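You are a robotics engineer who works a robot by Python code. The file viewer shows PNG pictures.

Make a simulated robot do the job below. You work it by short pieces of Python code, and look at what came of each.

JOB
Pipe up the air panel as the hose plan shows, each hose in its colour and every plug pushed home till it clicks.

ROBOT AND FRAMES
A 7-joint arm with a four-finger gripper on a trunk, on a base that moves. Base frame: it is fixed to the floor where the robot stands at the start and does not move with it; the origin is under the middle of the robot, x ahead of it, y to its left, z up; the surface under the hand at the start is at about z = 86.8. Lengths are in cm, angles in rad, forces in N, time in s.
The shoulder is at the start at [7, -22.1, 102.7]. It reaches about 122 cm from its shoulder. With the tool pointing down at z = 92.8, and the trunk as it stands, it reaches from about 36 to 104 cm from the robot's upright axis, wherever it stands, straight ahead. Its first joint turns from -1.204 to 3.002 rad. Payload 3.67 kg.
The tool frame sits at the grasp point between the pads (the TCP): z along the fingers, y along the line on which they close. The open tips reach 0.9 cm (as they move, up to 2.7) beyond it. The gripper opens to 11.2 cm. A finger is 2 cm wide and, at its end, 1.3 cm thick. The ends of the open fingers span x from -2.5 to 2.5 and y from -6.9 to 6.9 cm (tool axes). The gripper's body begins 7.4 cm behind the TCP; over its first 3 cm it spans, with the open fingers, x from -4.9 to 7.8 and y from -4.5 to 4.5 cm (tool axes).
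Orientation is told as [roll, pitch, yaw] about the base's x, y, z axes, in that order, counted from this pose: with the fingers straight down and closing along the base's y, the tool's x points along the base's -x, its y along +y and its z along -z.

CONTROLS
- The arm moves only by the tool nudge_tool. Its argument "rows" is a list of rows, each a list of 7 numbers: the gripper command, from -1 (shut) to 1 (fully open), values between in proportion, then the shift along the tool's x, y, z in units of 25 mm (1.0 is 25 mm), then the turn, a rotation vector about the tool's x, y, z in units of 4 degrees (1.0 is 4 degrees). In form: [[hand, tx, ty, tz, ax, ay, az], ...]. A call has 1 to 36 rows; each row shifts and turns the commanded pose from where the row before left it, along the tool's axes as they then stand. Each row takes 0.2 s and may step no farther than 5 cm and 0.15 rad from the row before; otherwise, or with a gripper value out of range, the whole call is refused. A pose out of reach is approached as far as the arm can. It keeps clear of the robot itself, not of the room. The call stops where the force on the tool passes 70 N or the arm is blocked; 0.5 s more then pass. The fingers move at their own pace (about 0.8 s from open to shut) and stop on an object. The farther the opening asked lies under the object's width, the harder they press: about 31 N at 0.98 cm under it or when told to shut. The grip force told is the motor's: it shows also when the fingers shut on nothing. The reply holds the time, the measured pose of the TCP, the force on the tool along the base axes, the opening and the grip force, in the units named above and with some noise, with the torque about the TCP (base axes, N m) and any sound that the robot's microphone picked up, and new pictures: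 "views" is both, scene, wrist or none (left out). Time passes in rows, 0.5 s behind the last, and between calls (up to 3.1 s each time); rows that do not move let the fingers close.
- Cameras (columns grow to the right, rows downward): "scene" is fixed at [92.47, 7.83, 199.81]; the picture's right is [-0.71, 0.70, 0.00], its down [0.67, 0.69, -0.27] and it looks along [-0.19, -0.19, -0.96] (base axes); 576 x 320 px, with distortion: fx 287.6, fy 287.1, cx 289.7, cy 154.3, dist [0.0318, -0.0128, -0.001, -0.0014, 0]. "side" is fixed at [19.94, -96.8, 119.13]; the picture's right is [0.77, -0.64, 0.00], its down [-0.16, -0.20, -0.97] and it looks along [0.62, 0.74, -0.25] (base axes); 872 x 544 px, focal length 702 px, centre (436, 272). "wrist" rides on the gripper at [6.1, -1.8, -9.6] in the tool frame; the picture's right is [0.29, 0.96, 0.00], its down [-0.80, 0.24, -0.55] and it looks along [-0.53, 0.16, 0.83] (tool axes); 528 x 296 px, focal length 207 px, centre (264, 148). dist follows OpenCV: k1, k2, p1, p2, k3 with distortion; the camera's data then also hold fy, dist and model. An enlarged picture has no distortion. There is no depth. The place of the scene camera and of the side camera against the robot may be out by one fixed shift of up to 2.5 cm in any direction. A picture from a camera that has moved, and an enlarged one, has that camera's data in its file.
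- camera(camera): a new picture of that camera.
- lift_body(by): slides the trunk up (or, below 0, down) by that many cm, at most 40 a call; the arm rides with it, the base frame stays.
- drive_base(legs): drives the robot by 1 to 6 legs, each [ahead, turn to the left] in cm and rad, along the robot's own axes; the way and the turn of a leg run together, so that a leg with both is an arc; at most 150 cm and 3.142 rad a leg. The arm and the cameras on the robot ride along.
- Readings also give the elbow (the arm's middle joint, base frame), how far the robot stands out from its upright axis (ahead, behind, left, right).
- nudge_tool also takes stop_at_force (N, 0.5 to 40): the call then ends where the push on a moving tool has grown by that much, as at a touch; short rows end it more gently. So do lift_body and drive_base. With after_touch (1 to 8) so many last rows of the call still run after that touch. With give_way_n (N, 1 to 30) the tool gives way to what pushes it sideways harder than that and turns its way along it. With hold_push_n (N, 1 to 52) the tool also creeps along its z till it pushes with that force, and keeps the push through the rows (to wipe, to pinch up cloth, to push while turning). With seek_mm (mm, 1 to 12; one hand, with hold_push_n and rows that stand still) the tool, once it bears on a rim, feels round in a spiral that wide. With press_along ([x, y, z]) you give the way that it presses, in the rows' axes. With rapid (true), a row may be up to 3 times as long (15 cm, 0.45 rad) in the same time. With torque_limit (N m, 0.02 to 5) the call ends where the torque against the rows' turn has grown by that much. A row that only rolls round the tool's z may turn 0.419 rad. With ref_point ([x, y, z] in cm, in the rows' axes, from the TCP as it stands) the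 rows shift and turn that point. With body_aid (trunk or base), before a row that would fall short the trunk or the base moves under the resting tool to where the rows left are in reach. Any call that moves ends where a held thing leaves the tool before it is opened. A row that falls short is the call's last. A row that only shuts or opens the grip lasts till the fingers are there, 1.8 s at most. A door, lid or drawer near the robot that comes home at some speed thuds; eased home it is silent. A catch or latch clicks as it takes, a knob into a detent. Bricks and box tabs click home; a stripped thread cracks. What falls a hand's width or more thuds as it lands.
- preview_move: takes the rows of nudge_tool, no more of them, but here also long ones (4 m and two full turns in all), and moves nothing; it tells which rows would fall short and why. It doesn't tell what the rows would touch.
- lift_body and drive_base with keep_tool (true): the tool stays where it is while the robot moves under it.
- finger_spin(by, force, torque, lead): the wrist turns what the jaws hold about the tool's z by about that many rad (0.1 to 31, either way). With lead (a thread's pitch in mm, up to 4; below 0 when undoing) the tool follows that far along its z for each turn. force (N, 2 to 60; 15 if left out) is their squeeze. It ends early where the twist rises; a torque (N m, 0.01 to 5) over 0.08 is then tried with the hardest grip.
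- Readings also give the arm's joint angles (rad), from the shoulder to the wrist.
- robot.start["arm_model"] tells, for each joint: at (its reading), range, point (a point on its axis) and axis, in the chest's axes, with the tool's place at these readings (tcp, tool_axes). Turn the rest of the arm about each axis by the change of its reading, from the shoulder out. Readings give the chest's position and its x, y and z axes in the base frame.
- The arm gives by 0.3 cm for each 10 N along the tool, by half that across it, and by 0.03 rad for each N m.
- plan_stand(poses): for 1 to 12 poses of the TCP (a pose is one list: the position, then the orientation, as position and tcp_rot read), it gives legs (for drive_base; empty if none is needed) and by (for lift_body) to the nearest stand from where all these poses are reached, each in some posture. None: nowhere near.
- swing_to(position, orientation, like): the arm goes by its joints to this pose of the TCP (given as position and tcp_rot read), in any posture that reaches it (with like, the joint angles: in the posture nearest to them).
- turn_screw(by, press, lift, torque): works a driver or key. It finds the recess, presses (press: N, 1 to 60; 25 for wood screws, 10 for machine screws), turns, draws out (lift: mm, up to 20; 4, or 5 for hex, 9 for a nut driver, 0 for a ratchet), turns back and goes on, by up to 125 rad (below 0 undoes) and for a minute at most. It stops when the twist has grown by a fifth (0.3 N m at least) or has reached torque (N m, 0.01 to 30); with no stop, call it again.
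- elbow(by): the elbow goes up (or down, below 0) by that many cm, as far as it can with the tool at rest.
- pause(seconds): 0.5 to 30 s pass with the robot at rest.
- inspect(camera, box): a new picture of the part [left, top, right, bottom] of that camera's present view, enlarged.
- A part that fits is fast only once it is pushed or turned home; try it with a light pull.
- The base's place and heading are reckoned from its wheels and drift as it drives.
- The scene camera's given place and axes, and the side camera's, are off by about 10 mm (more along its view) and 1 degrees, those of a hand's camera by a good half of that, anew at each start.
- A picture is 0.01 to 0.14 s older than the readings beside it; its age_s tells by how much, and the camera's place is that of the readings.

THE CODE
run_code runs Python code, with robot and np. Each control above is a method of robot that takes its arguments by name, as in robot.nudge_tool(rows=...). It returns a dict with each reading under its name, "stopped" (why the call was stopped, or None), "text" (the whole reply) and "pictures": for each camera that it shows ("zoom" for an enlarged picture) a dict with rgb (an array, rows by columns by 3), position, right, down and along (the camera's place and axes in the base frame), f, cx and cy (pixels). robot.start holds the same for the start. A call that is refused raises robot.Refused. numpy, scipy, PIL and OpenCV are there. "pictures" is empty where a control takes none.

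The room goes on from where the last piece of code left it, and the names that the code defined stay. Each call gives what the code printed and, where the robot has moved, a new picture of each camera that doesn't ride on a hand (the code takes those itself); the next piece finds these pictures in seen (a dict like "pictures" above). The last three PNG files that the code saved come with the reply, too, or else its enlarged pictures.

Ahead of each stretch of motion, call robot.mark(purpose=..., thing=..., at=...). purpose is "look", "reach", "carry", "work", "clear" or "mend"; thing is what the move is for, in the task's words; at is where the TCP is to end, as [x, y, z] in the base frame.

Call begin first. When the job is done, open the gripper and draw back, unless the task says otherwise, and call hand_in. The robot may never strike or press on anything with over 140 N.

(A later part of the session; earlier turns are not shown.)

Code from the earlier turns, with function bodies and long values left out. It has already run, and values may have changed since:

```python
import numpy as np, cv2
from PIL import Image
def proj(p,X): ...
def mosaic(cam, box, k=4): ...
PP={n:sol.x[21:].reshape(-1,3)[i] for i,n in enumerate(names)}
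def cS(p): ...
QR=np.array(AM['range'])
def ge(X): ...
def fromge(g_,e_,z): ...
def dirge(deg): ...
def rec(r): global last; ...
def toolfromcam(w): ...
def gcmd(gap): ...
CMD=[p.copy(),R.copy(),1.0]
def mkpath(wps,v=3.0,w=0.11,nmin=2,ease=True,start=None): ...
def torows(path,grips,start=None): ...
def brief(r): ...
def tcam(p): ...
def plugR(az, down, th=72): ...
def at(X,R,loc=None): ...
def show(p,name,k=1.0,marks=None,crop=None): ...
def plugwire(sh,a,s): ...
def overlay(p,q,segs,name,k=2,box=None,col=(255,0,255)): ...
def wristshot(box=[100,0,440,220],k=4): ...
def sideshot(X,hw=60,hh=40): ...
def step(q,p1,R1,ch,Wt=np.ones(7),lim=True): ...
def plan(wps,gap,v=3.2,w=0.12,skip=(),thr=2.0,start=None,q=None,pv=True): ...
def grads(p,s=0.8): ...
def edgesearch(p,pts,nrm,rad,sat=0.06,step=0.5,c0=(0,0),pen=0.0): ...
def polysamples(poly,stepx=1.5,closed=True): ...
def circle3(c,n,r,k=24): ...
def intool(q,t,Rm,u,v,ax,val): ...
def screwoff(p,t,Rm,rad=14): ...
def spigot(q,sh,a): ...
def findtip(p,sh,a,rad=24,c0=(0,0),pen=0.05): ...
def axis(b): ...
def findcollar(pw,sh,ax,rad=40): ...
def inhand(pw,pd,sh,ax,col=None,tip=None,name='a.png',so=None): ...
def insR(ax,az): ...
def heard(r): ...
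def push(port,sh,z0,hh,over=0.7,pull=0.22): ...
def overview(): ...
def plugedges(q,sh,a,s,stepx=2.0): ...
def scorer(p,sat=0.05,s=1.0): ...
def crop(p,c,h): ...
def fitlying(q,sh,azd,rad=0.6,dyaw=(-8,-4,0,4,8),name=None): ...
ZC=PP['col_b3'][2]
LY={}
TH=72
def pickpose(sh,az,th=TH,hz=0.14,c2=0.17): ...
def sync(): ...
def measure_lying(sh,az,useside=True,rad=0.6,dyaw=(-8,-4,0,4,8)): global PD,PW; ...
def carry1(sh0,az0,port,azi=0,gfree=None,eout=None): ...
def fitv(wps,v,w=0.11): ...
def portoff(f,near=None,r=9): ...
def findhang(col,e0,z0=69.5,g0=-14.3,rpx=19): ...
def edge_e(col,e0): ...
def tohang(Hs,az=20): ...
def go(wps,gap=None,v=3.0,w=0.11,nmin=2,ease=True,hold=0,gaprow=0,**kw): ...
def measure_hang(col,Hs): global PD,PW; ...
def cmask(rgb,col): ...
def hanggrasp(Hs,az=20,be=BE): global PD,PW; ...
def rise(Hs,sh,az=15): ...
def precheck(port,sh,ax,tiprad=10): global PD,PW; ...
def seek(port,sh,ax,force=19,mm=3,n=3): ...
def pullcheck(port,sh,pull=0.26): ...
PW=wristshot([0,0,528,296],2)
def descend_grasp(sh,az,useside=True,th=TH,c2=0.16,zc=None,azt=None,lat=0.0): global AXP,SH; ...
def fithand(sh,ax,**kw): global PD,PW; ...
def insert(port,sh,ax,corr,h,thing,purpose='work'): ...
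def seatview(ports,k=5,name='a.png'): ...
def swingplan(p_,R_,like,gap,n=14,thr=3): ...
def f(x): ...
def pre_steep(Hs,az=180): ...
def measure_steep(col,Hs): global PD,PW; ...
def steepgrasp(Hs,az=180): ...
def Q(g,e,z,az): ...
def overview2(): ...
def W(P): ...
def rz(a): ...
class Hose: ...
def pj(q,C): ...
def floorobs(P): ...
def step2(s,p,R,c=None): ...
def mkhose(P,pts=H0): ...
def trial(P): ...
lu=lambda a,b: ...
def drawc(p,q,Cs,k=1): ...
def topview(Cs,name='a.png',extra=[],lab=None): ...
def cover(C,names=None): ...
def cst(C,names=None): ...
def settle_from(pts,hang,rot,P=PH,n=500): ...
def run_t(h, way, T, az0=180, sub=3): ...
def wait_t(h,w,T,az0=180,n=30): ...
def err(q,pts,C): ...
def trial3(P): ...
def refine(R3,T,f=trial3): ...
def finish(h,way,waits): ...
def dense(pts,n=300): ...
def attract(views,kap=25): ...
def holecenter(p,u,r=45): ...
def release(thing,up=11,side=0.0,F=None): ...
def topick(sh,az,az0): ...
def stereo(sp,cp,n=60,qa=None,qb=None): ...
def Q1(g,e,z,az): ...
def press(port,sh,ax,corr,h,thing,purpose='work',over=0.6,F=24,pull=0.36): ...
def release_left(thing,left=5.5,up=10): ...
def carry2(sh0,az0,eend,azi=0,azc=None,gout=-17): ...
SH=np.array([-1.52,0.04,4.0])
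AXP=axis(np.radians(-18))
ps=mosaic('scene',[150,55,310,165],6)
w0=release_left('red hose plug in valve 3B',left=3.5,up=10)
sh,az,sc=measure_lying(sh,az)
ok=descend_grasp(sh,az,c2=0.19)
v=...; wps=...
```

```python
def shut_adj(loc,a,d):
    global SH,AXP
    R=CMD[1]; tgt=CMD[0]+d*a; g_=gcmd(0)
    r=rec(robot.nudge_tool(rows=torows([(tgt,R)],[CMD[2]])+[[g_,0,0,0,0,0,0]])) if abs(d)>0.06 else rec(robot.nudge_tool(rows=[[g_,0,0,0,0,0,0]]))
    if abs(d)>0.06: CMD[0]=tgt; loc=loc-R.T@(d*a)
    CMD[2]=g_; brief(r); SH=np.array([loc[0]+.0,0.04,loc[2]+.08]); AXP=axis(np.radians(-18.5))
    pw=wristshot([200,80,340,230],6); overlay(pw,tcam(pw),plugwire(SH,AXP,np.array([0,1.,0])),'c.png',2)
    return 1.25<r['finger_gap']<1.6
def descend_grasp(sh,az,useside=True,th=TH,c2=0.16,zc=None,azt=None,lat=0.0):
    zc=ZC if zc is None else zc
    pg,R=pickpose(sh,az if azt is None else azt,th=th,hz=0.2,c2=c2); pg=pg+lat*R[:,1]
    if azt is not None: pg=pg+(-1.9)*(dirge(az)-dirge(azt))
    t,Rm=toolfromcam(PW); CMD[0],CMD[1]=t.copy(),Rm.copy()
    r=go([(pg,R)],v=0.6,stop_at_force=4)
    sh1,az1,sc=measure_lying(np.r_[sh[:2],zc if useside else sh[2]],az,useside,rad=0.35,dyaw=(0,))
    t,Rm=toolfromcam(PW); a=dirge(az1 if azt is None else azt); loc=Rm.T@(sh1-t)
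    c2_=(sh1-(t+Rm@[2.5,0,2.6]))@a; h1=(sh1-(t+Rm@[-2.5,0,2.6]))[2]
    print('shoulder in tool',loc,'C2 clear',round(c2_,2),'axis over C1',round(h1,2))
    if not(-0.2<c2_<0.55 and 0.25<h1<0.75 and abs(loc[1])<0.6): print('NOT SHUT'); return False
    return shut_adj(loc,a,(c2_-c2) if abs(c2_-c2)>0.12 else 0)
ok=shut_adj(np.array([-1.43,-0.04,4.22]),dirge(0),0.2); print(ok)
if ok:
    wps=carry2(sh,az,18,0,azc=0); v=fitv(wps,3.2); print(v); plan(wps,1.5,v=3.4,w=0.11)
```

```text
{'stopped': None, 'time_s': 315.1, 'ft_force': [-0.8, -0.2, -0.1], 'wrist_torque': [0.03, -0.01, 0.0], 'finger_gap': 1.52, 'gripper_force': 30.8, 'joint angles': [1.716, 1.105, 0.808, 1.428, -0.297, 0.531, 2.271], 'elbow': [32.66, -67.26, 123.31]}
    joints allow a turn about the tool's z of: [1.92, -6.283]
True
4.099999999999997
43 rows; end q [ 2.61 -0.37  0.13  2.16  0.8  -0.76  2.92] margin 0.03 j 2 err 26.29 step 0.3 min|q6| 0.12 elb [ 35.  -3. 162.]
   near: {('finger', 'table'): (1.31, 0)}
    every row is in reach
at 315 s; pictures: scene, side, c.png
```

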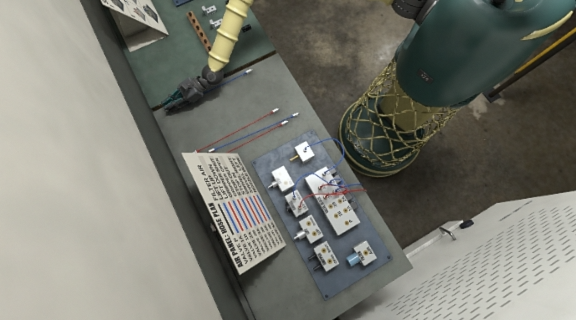

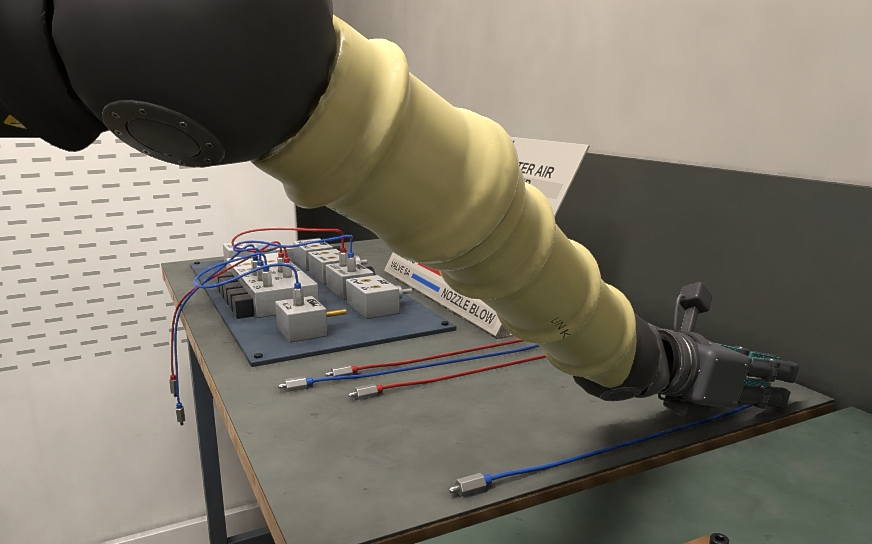

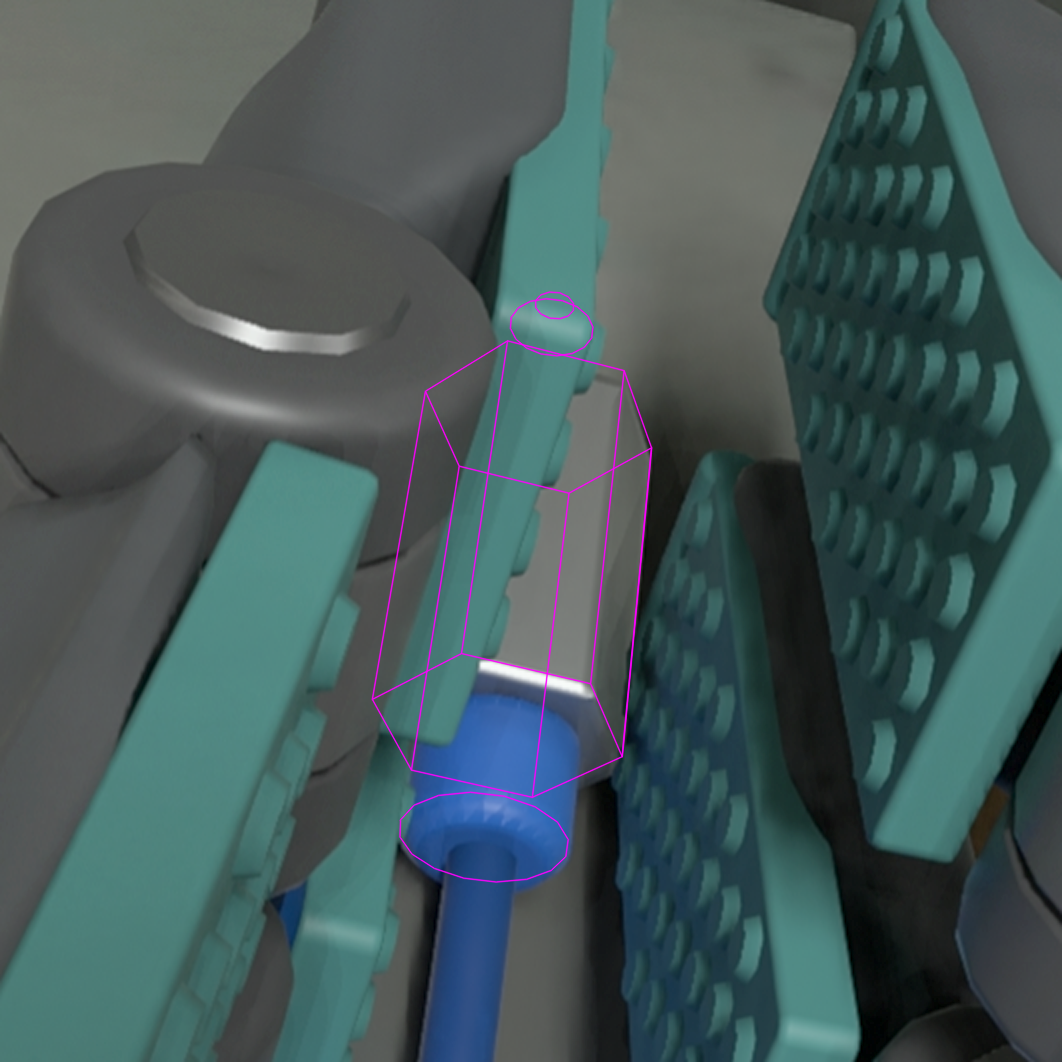

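```python
def jtrace(wps,v,w=0.11):
    path=mkpath(wps,v,w); q=np.array(last['joint angles']); ch=np.array(last['chest position']); qs=[]; me=0
    for p_,R_ in path:
        q,er=step(q,p_,R_,ch); qs.append(q); me=max(me,er)
    return np.array(qs),me
def carry3(sh0,az0,eend,azi=0,daz=0,de=0,gout=-17,azc=None):
    azc=az0 if azc is None else azc
    s=ge(sh0); a=np.array([np.cos(np.radians(azc)),np.sin(np.radians(azc))]); fr=s[:2]-39.5*a; L=np.array([0,de])
    def P(xy,z,az,dn): return at(fromge(xy[0],xy[1],z),plugR(az,dn))
    w=[P(s[:2]-.5*a,90,az0,0),P(s[:2]-9*a+.4*L,106,azc+daz*.8,25),P(s[:2]-21*a+.8*L,117.5,azc+daz,48),P(fr+8*a+L,121.5,azc*.5+daz*.7,64),
      P((-12,min(fr[1]+17+de,-22)),120.5,3,78),P((gout,-7),113.5,2,87)]
    if eend>16: w.append(P((gout-.5,eend-8),108,azi,90))
    return w+[P((gout+2.5,eend),105,azi,90)]
for daz in(-20,0,15,25):
    for de in(0,6):
        qs,me=jtrace(carry3(sh,0,18,0,daz,de),3.4); print(daz,de,round(me,2),'min q6',np.abs(qs[:,5]).min().round(2),'step',np.abs(np.diff(qs,axis=0)).max().round(2),'margin',np.minimum(qs-QR[:,0],QR[:,1]-qs).min(0).round(2),qs[-1].round(2))
```

```text
-20 0 0.0 min q6 0.52 step 0.28 margin [0.02 0.46 1.57 0.27 0.31 0.18 0.76] [2.18 0.06 1.   1.68 2.56 1.12 1.35]
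-20 6 0.0 min q6 0.52 step 0.27 margin [0.03 0.45 1.59 0.29 0.27 0.35 0.76] [2.2  0.05 0.97 1.68 2.59 1.11 1.33]
0 0 26.19 min q6 0.11 step 0.27 margin [0.03 0.04 1.63 0.22 1.71 0.89 0.07] [ 2.61 -0.36  0.13  2.16  0.79 -0.76  2.93]
0 6 26.07 min q6 0.02 step 0.29 margin [0.05 0.03 1.68 0.23 1.64 0.88 0.07] [ 2.61 -0.37  0.13  2.16  0.79 -0.76  2.93]
15 0 26.26 min q6 0.05 step 0.22 margin [0.03 0.03 1.77 0.22 2.06 0.91 0.08] [ 2.61 -0.37  0.13  2.16  0.8  -0.76  2.92]
15 6 25.99 min q6 0.0 step 0.22 margin [0.05 0.04 1.77 0.23 2.08 0.93 0.06] [ 2.61 -0.36  0.14  2.16  0.78 -0.76  2.94]
25 0 26.19 min q6 0.0 step 0.24 margin [0.03 0.04 1.77 0.22 2.07 0.92 0.07] [ 2.61 -0.36  0.13  2.16  0.79 -0.76  2.93]
code38:14: RuntimeWarning: divide by zero encountered in scalar divide
  s_=min(1,0.15/np.abs(dq).max()); q=np.clip(q+dq*s_,QR[:,0],QR[:,1])
25 6 25.74 min q6 0.04 step 0.22 margin [0.02 0.02 1.77 0.22 2.07 0.91 0.08] [ 2.62 -0.38  0.13  2.15  0.8  -0.78  2.93]
at 315 s; pictures: none, as the robot has not moved
```

```python
def carry3(sh0,az0,eend,azi=0,daz=0,de=0,gout=-17,azc=None):
    azc=az0 if azc is None else azc
    s=ge(sh0); a=np.array([np.cos(np.radians(azc)),np.sin(np.radians(azc))]); fr=s[:2]-39.5*a; L=np.array([0,de])
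    def P(xy,z,az,dn): return at(fromge(xy[0],xy[1],z),plugR(az,dn))
    w=[P(s[:2]-.5*a,90,az0,0),P(s[:2]-9*a+.4*L,106,azc+daz*.8,25),P(s[:2]-21*a+.8*L,117.5,azc+daz,48),P(fr+8*a+L,121.5,azc*.5+daz*.7,64)]
    if fr[1]<-50: w.append(P((-1,-37),122,daz*.3,75))
    w+=[P((-12,-21),120,2,80),P((gout,-5),113,2,88)]
    if eend>16: w.append(P((gout-.5,eend-8),108,azi,90))
    return w+[P((gout+2.5,eend),105,azi,90)]
wps=carry3(sh,0,17.5,0,-20,4); v=3.5
qs,me=jtrace(wps,v); print(round(me,2),np.abs(qs[:,5]).min().round(2),np.minimum(qs-QR[:,0],QR[:,1]-qs).min(0).round(2)); plan(wps,1.5,v=v,w=0.11); v=fitv(wps,3.3); print(v); plan(wps,1.5,v=v,w=0.11)
```

```text
0.0 0.52 [0.04 0.42 1.66 0.36 0.19 0.54 0.76]
40 rows; end q [2.26 0.02 0.91 1.69 2.68 1.07 1.26] margin 0.04 j 1 err 0.0 step 0.28 min|q6| 0.52 elb [ 49. -20. 153.]
   near: {('finger', 'table'): (1.33, 0)}
    every row is in reach
3.8999999999999977
36 rows; end q [2.26 0.02 0.9  1.69 2.69 1.07 1.25] margin 0.03 j 1 err 0.0 step 0.32 min|q6| 0.52 elb [ 49. -20. 154.]
   near: {('finger', 'table'): (1.47, 0)}
    every row is in reach
at 315 s; pictures: scene, side
```

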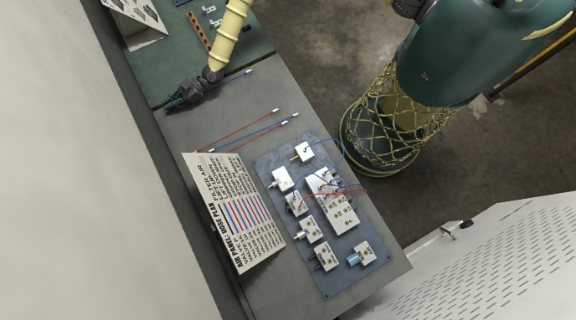

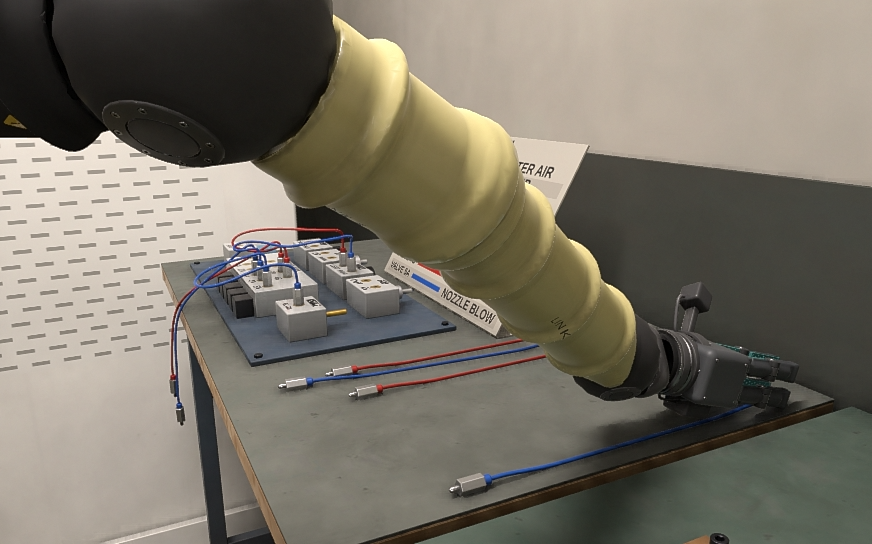

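```python
robot.mark(purpose='carry',thing='blue hose, first plug to valve 2A',at=at(PP['2A']+[0,0,2],insR(AXP,0))[0].tolist())
r=go(wps,v=v)
SH1,AX1=fithand(SH,AXP)
```

```text
{'stopped': None, 'ft_force': [0.4, 0.3, 0.0], 'finger_gap': 1.52, 'joint angles': [2.105, 0.117, 1.086, 1.702, 2.431, 1.168, 1.442]} 
    rows 36 at [-11.99  17.23 107.95] err [-0.24 -0.26 -0.5 ] [-0.005, -0.004, 0.003]
in hand [-1.54  0.03  4.03] angle -18.4 screw [ 0.5 -2.5] [0.79 1.   0.7 ] cost 1.21
at 325 s; pictures: scene, side, c.png
```

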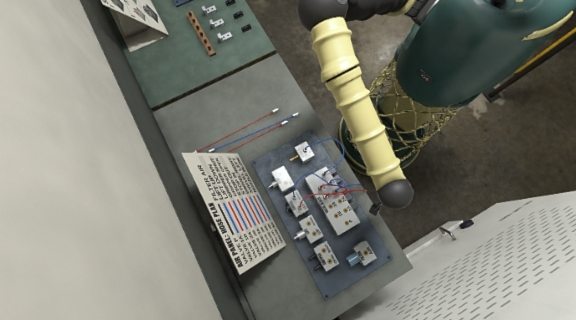

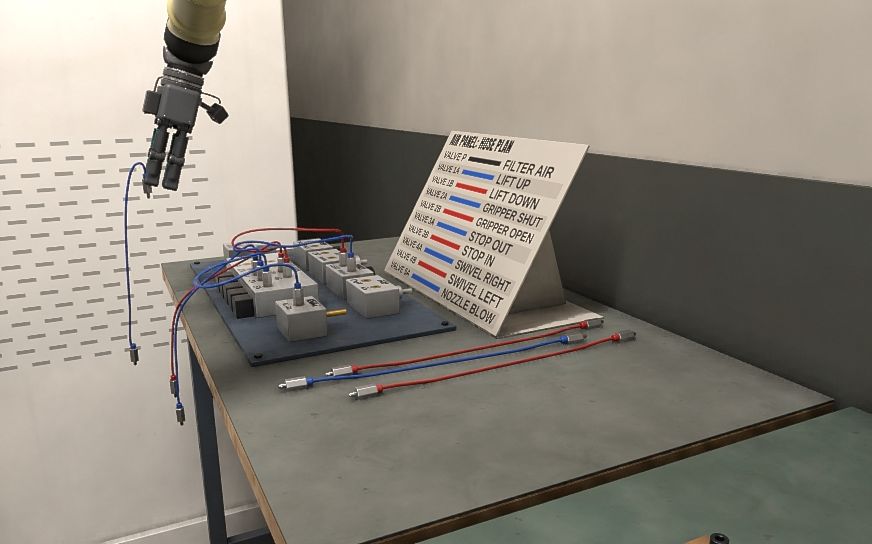

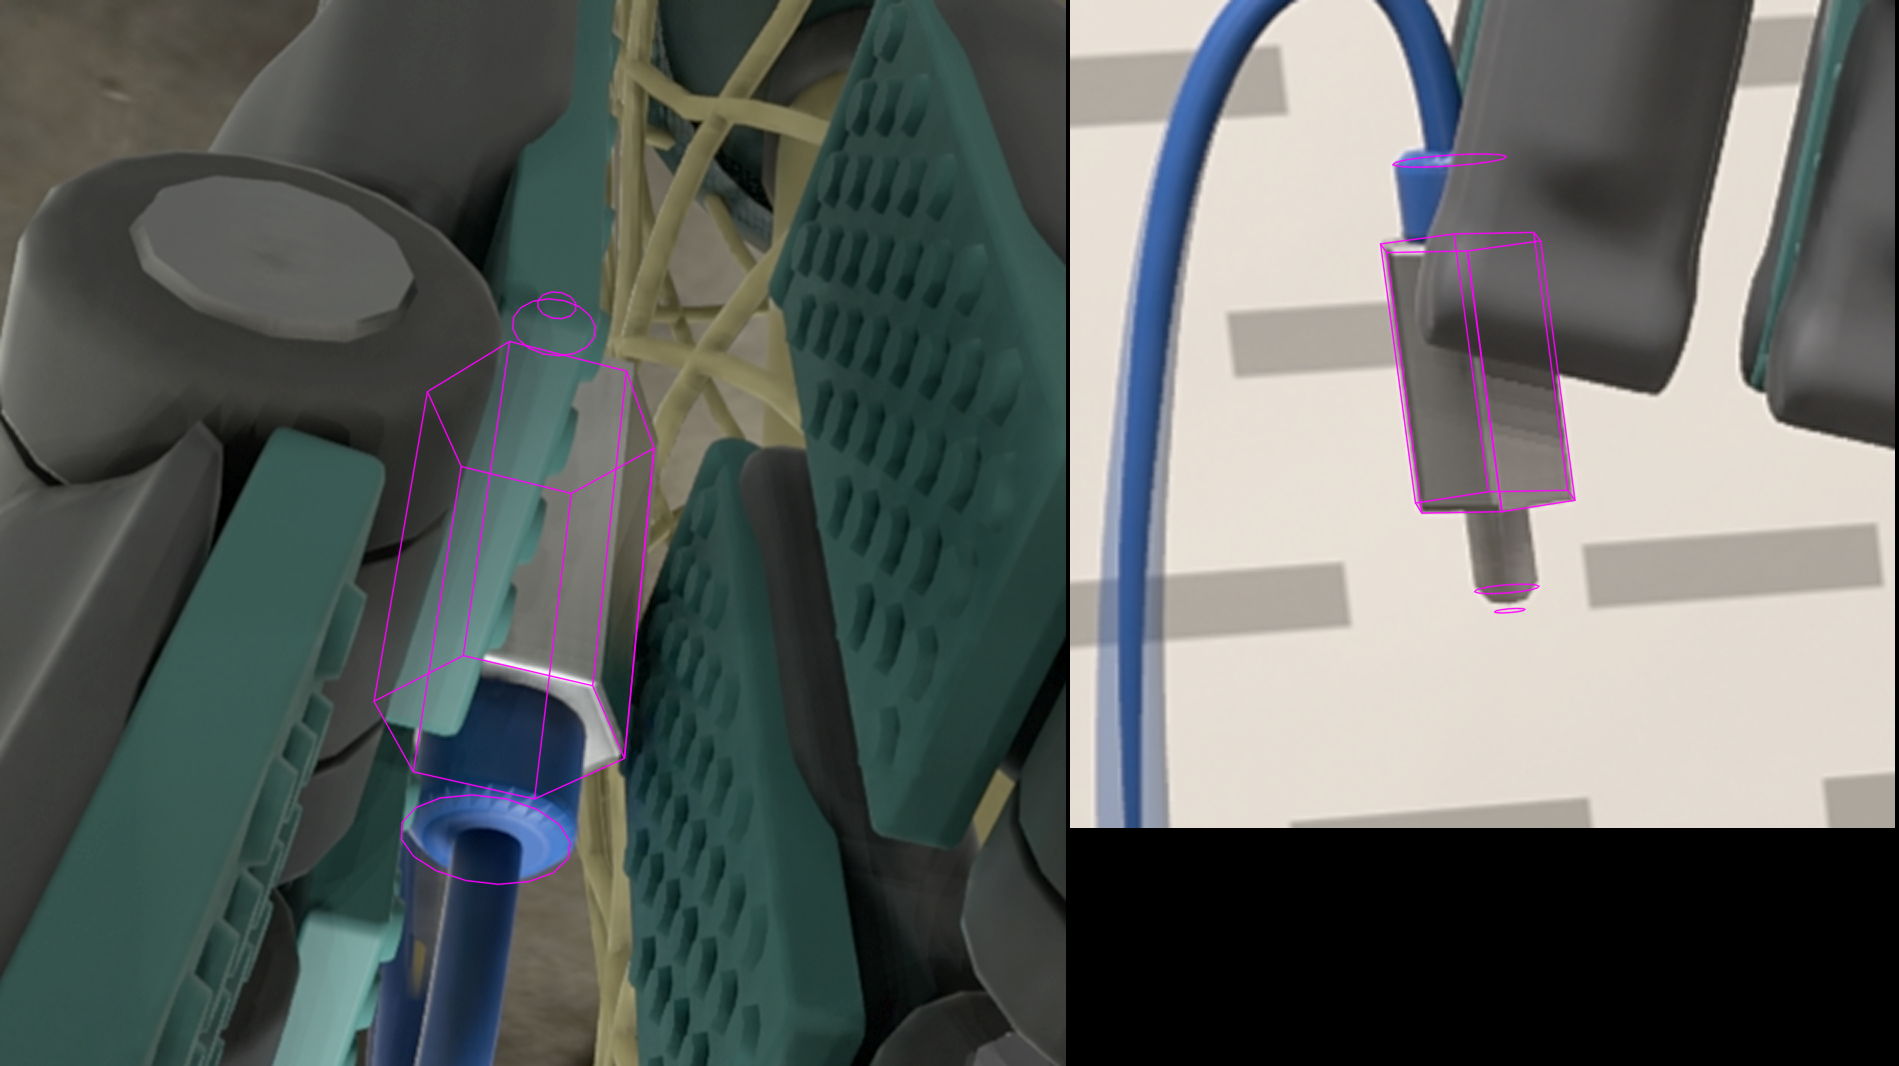

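```python
sync()
wps=[Q1(-8,17.3,101.3,2),Q1(-1.5,15,96.3,4),Q1(0,13.1,93.6,4),at(PP['2A']+[0,0,2],insR(AX1,4),SH1)]
plan(wps,1.5,v=1.7,thr=1.5)
r=go(wps,v=1.7)
corr,hh,cw=precheck('2A',SH1,AX1); print(cw)
```

```text
15 rows; end q [1.91 0.17 0.98 1.47 2.33 1.23 1.14] margin 0.43 j 5 err 0.0 step 0.03 min|q6| 1.17 elb [ 57. -28. 137.]
   near: {('finger', 'plug3A'): (1.24, 14), ('finger', 'plug3B'): (1.49, 14)}
    every row is in reach
{'stopped': None, 'ft_force': [0.9, -0.3, -0.1], 'finger_gap': 1.52, 'joint angles': [1.902, 0.173, 0.984, 1.468, 2.321, 1.227, 1.147]} 
    rows 15 at [ 2.69 12.24 96.31] err [-0.03  0.04 -0.08] [0.001, 0.002, -0.004]
ports seen {'1A': [-0.11, -0.05], '1B': [-0.09, -0.05], 'P': [-0.09, -0.05]}
wrist: tip-port [0.07 0.12] tilt [-0.1   0.07] screw [ 3. -2.] 0.78
side: lateral 0.02 (wrist says 0.01 ) n [ 0.91 -0.42] shoulder height 1.95 (arm says 1.98 ) score 0.78
correction [-0.07 -0.12]
[-0.07 -0.12]
at 335 s; pictures: scene, side, b.png, a.png
```

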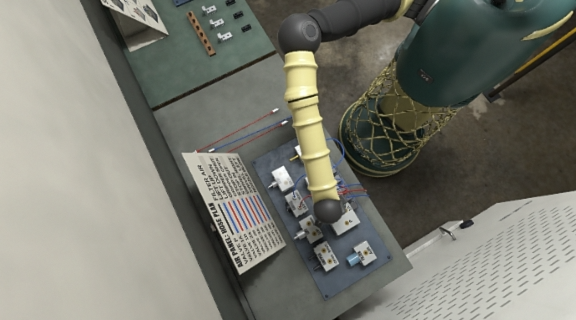

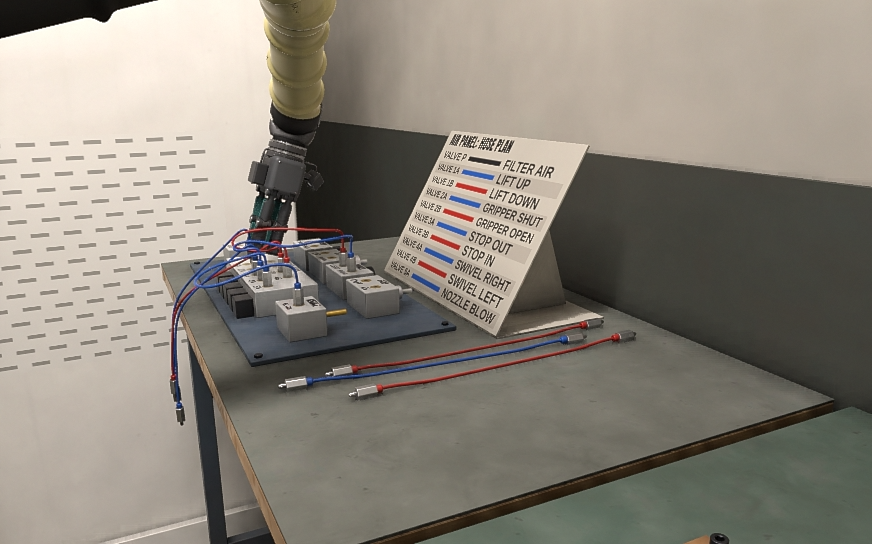

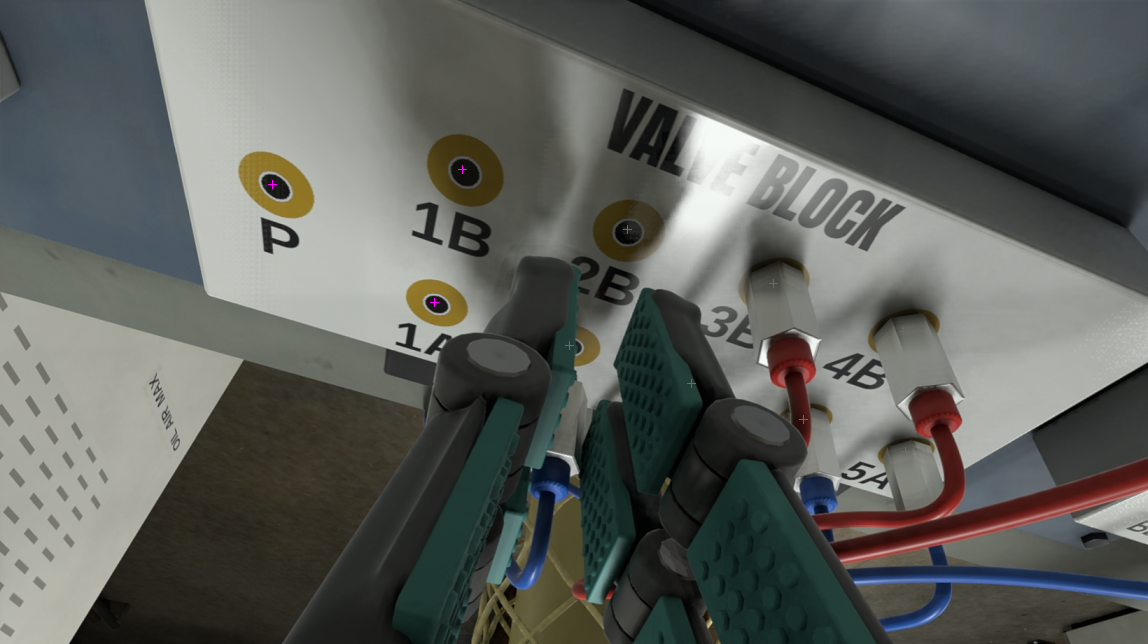

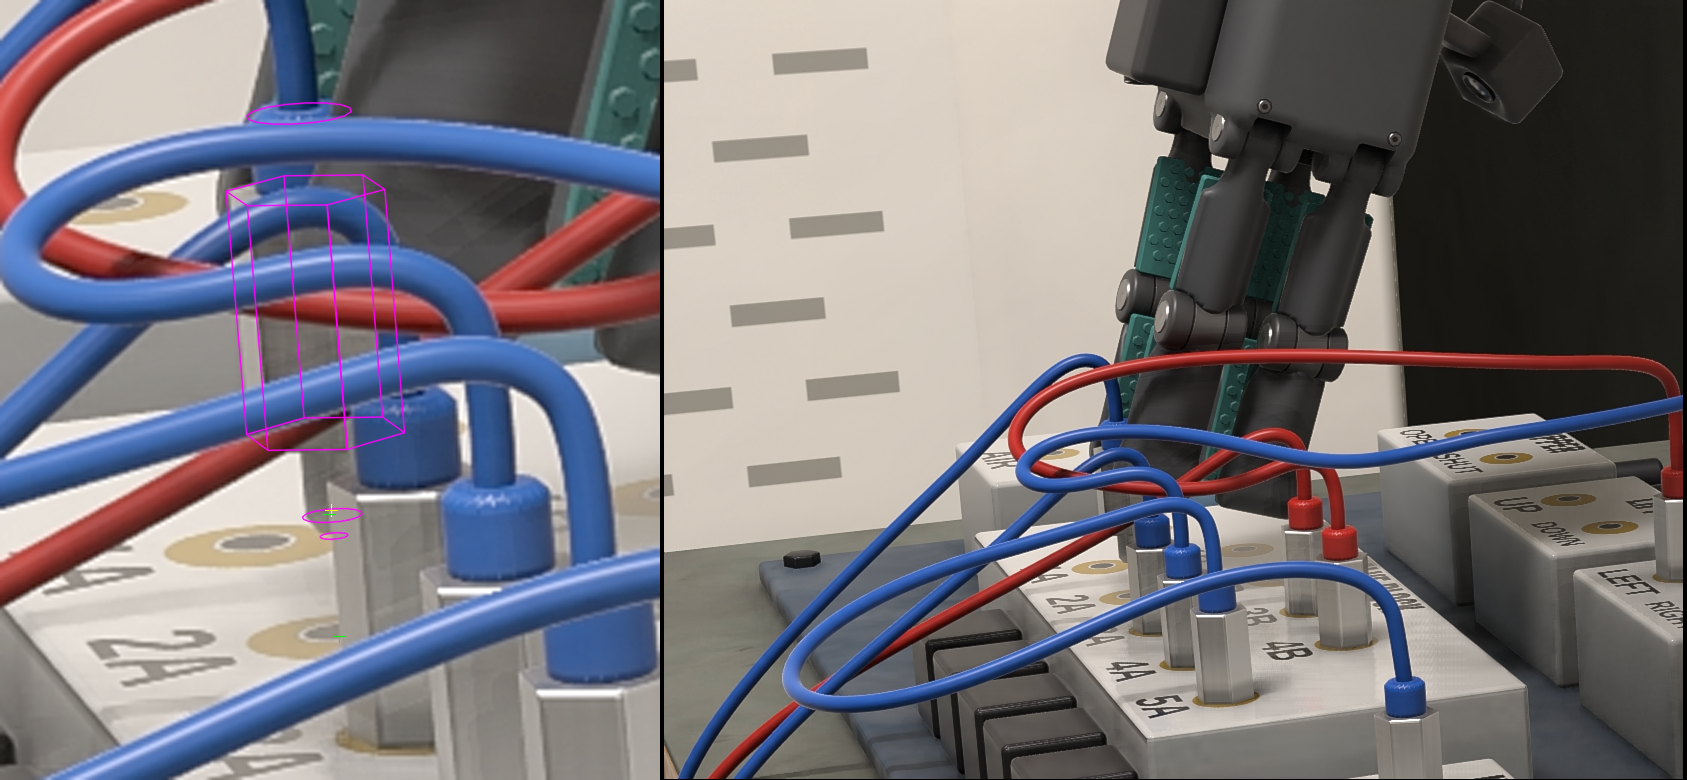

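```python
ok=press('2A',SH1,AX1,cw,hh,'blue hose plug into valve 2A'); print(ok)
pd=sideshot(PP['2A']+[0,0,3],70,50); show(pd,'a.png',1.5); pw=wristshot([100,30,440,260],4); show(pw,'b.png',.8)
print(ge(LY['r2'][0]),LY['r2'][1])
```

```text
{'stopped': None, 'ft_force': [-0.8, -0.1, 13.0], 'finger_gap': 1.52} heard: snap shoulder [-0.26 -0.01 -0.04] tilt [-0.7  0.4]
{'stopped': None, 'ft_force': [1.3, 3.1, -4.5], 'finger_gap': 1.52, 'joint angles': [1.885, 0.173, 0.974, 1.473, 2.306, 1.201, 1.15]} 
    rows 4 at [ 2.67 12.1  94.47] err [-0.01  0.04 -0.15] [0.004, -0.001, -0.005]
pull [2.16, 1.39, -4.36] rose by 0.15 
True
[ 42.69 -34.62  86.73] -0.8365473996777071
at 338 s; pictures: scene, side, a.png, b.png
```

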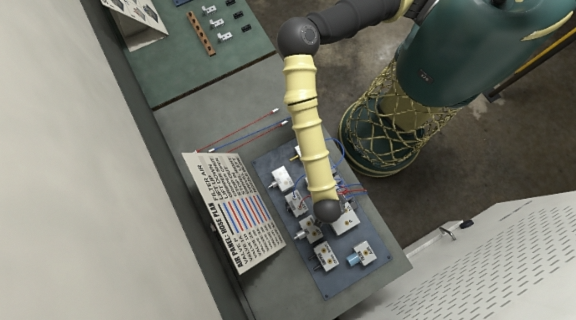

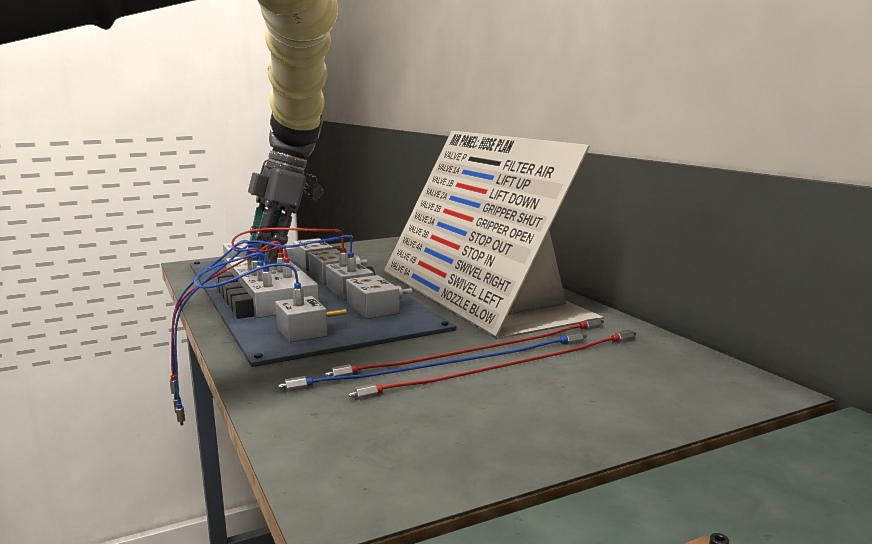

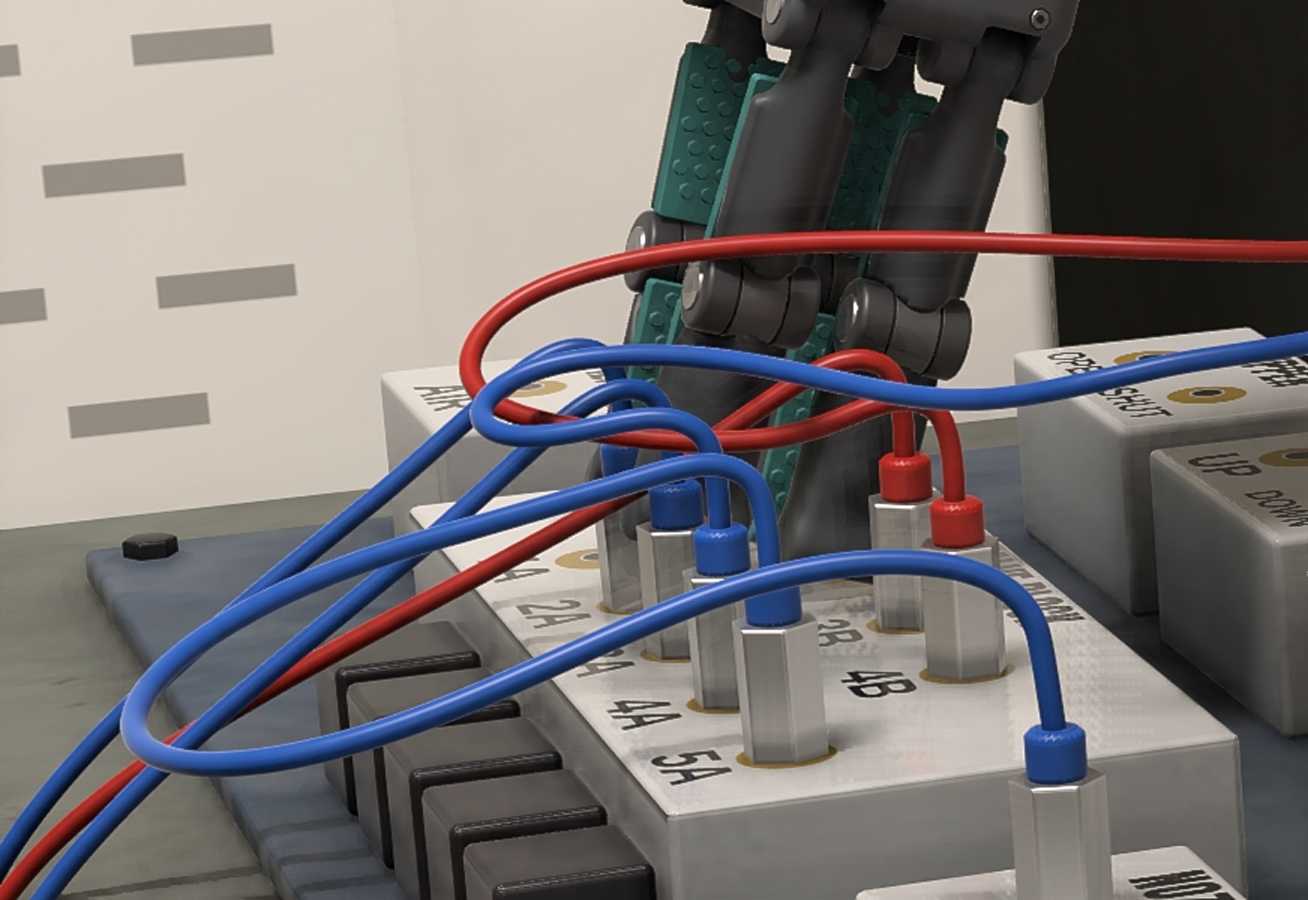

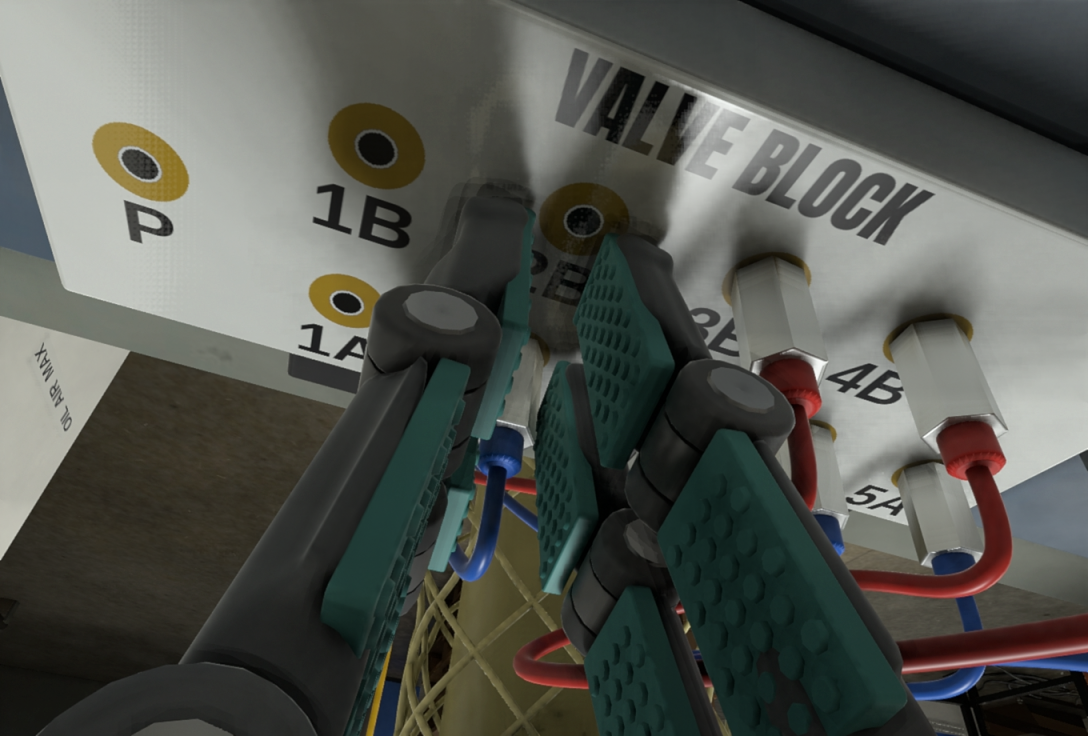

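```python
sh,az=LY['r2']; az=0.0
w0=release_left('blue hose plug in valve 2A',left=1.5,up=10)
r=go(w0,v=1.9)
wps=topick(sh,az,4); v=fitv(wps,3.3,0.12); plan(wps,2.4,v=v,w=0.12,thr=3)
A9,B9=overview2()
```

```text
{'stopped': None, 'time_s': 339.2, 'ft_force': [-0.8, 1.0, 0.0], 'wrist_torque': [-0.01, 0.01, 0.0], 'finger_gap': 2.18, 'gripper_force': 0.1, 'joint angles': [1.883, 0.173, 0.976, 1.47, 2.307, 1.203, 1.148], 'elbow': [56.85, -28.08, 136.4]}
    mean force: [-0.23, 0.05, 0.21] | joints allow a turn about the tool's z of: [2.094, -4.363]
{'stopped': None, 'ft_force': [0.2, -0.3, -0.4], 'finger_gap': 2.18, 'joint angles': [1.946, 0.133, 1.042, 1.319, 2.379, 1.381, 1.096]} 
    rows 9 at [  6.14  14.94 104.65] err [0.   0.1  0.18] [-0.006, 0.003, 0.007]
24 rows; end q [ 1.78  0.83  0.75  1.59 -0.    0.85  2.18] margin 0.5 j 5 err 0.0 step 0.23 min|q6| 0.75 elb [ 44. -59. 127.]
   near: {('finger', 'table'): (1.92, 23)}
    every row is in reach
at 341 s; pictures: scene, side, a.png, b.png
```

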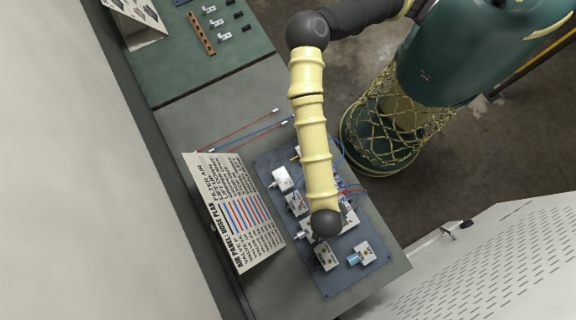

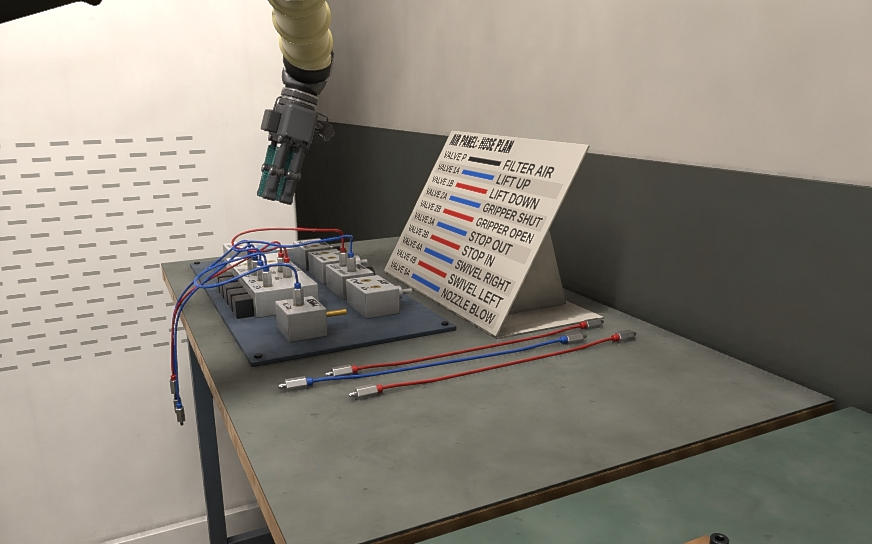

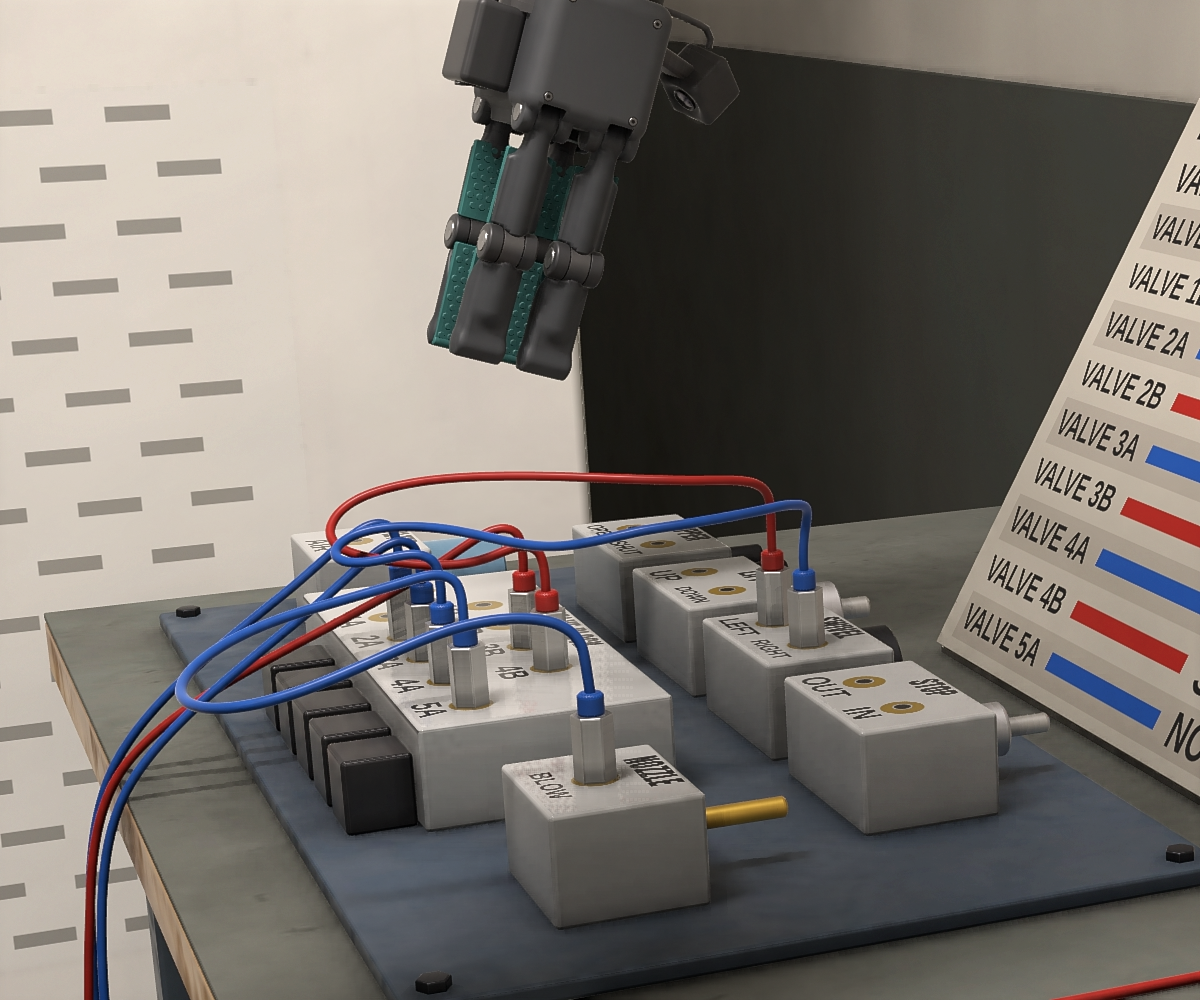

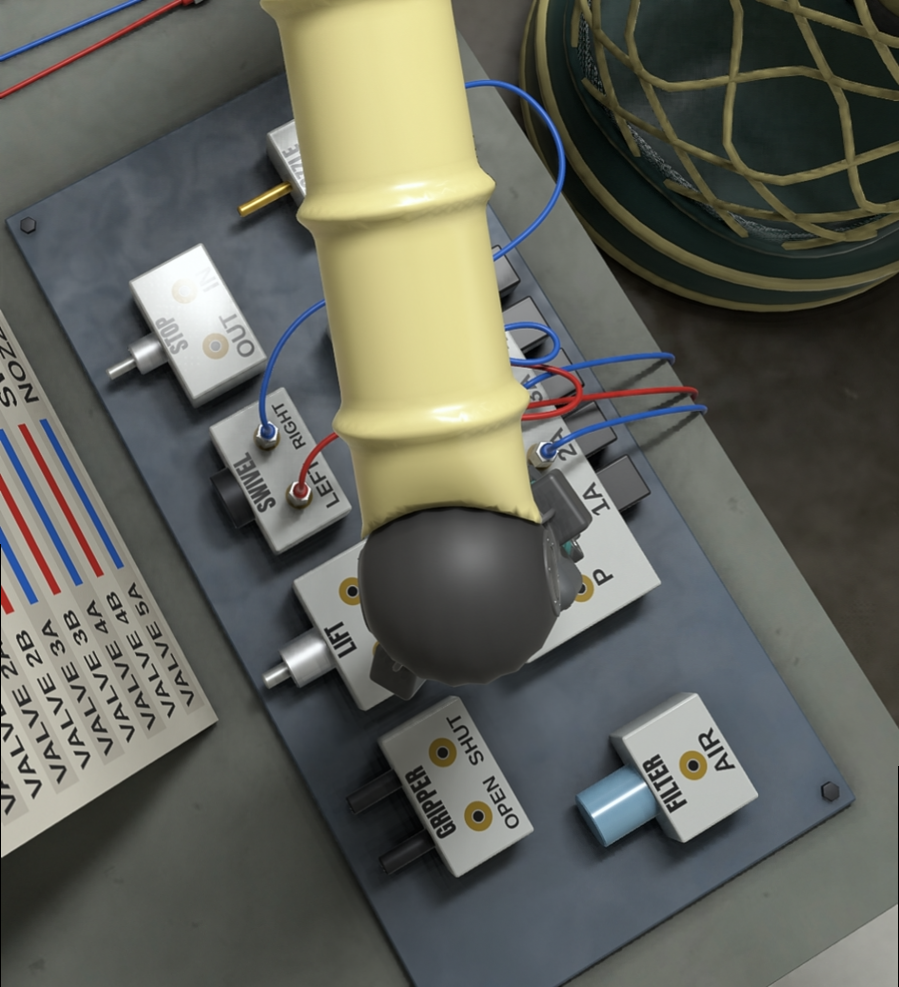

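```python
for k in('stands out','robot x, y, heading','trunk travel left (down, up)','chest position','chest axes'): print(k,last[k])
ps=mosaic('scene',[205,215,335,320],6); q=cS(ps); im=ps['rgb'].copy()
for g_ in range(25,56,5):
    for e_ in range(10,46,5):
        u=proj(q,fromge(g_,e_,86.05)); cv2.circle(im,(int(u[0]),int(u[1])),1,(255,0,255),-1)
for g_,e_ in((25,20),(45,20),(45,40),(25,40)):
    u=proj(q,fromge(g_,e_,86.05)); cv2.putText(im,f'{g_},{e_}',(int(u[0])+3,int(u[1])),0,.35,(255,255,0))
Image.fromarray(cv2.resize(np.clip(im*1.3,0,255).astype(np.uint8),None,fx=1.8,fy=1.8,interpolation=cv2.INTER_CUBIC)).save('a.png')
```

```text
stands out [90.4, 28.0, 30.0, 35.3]
robot x, y, heading [0.17, 0.3, -0.003]
trunk travel left (down, up) [-67.0, 17.0]
chest position [-0.09, -0.05, 122.08]
chest axes [[1.0, 0.0, -0.0001], [0.0, 1.0, 0.0002], [0.0001, -0.0002, 1.0]]
at 341 s; pictures: a.png
```

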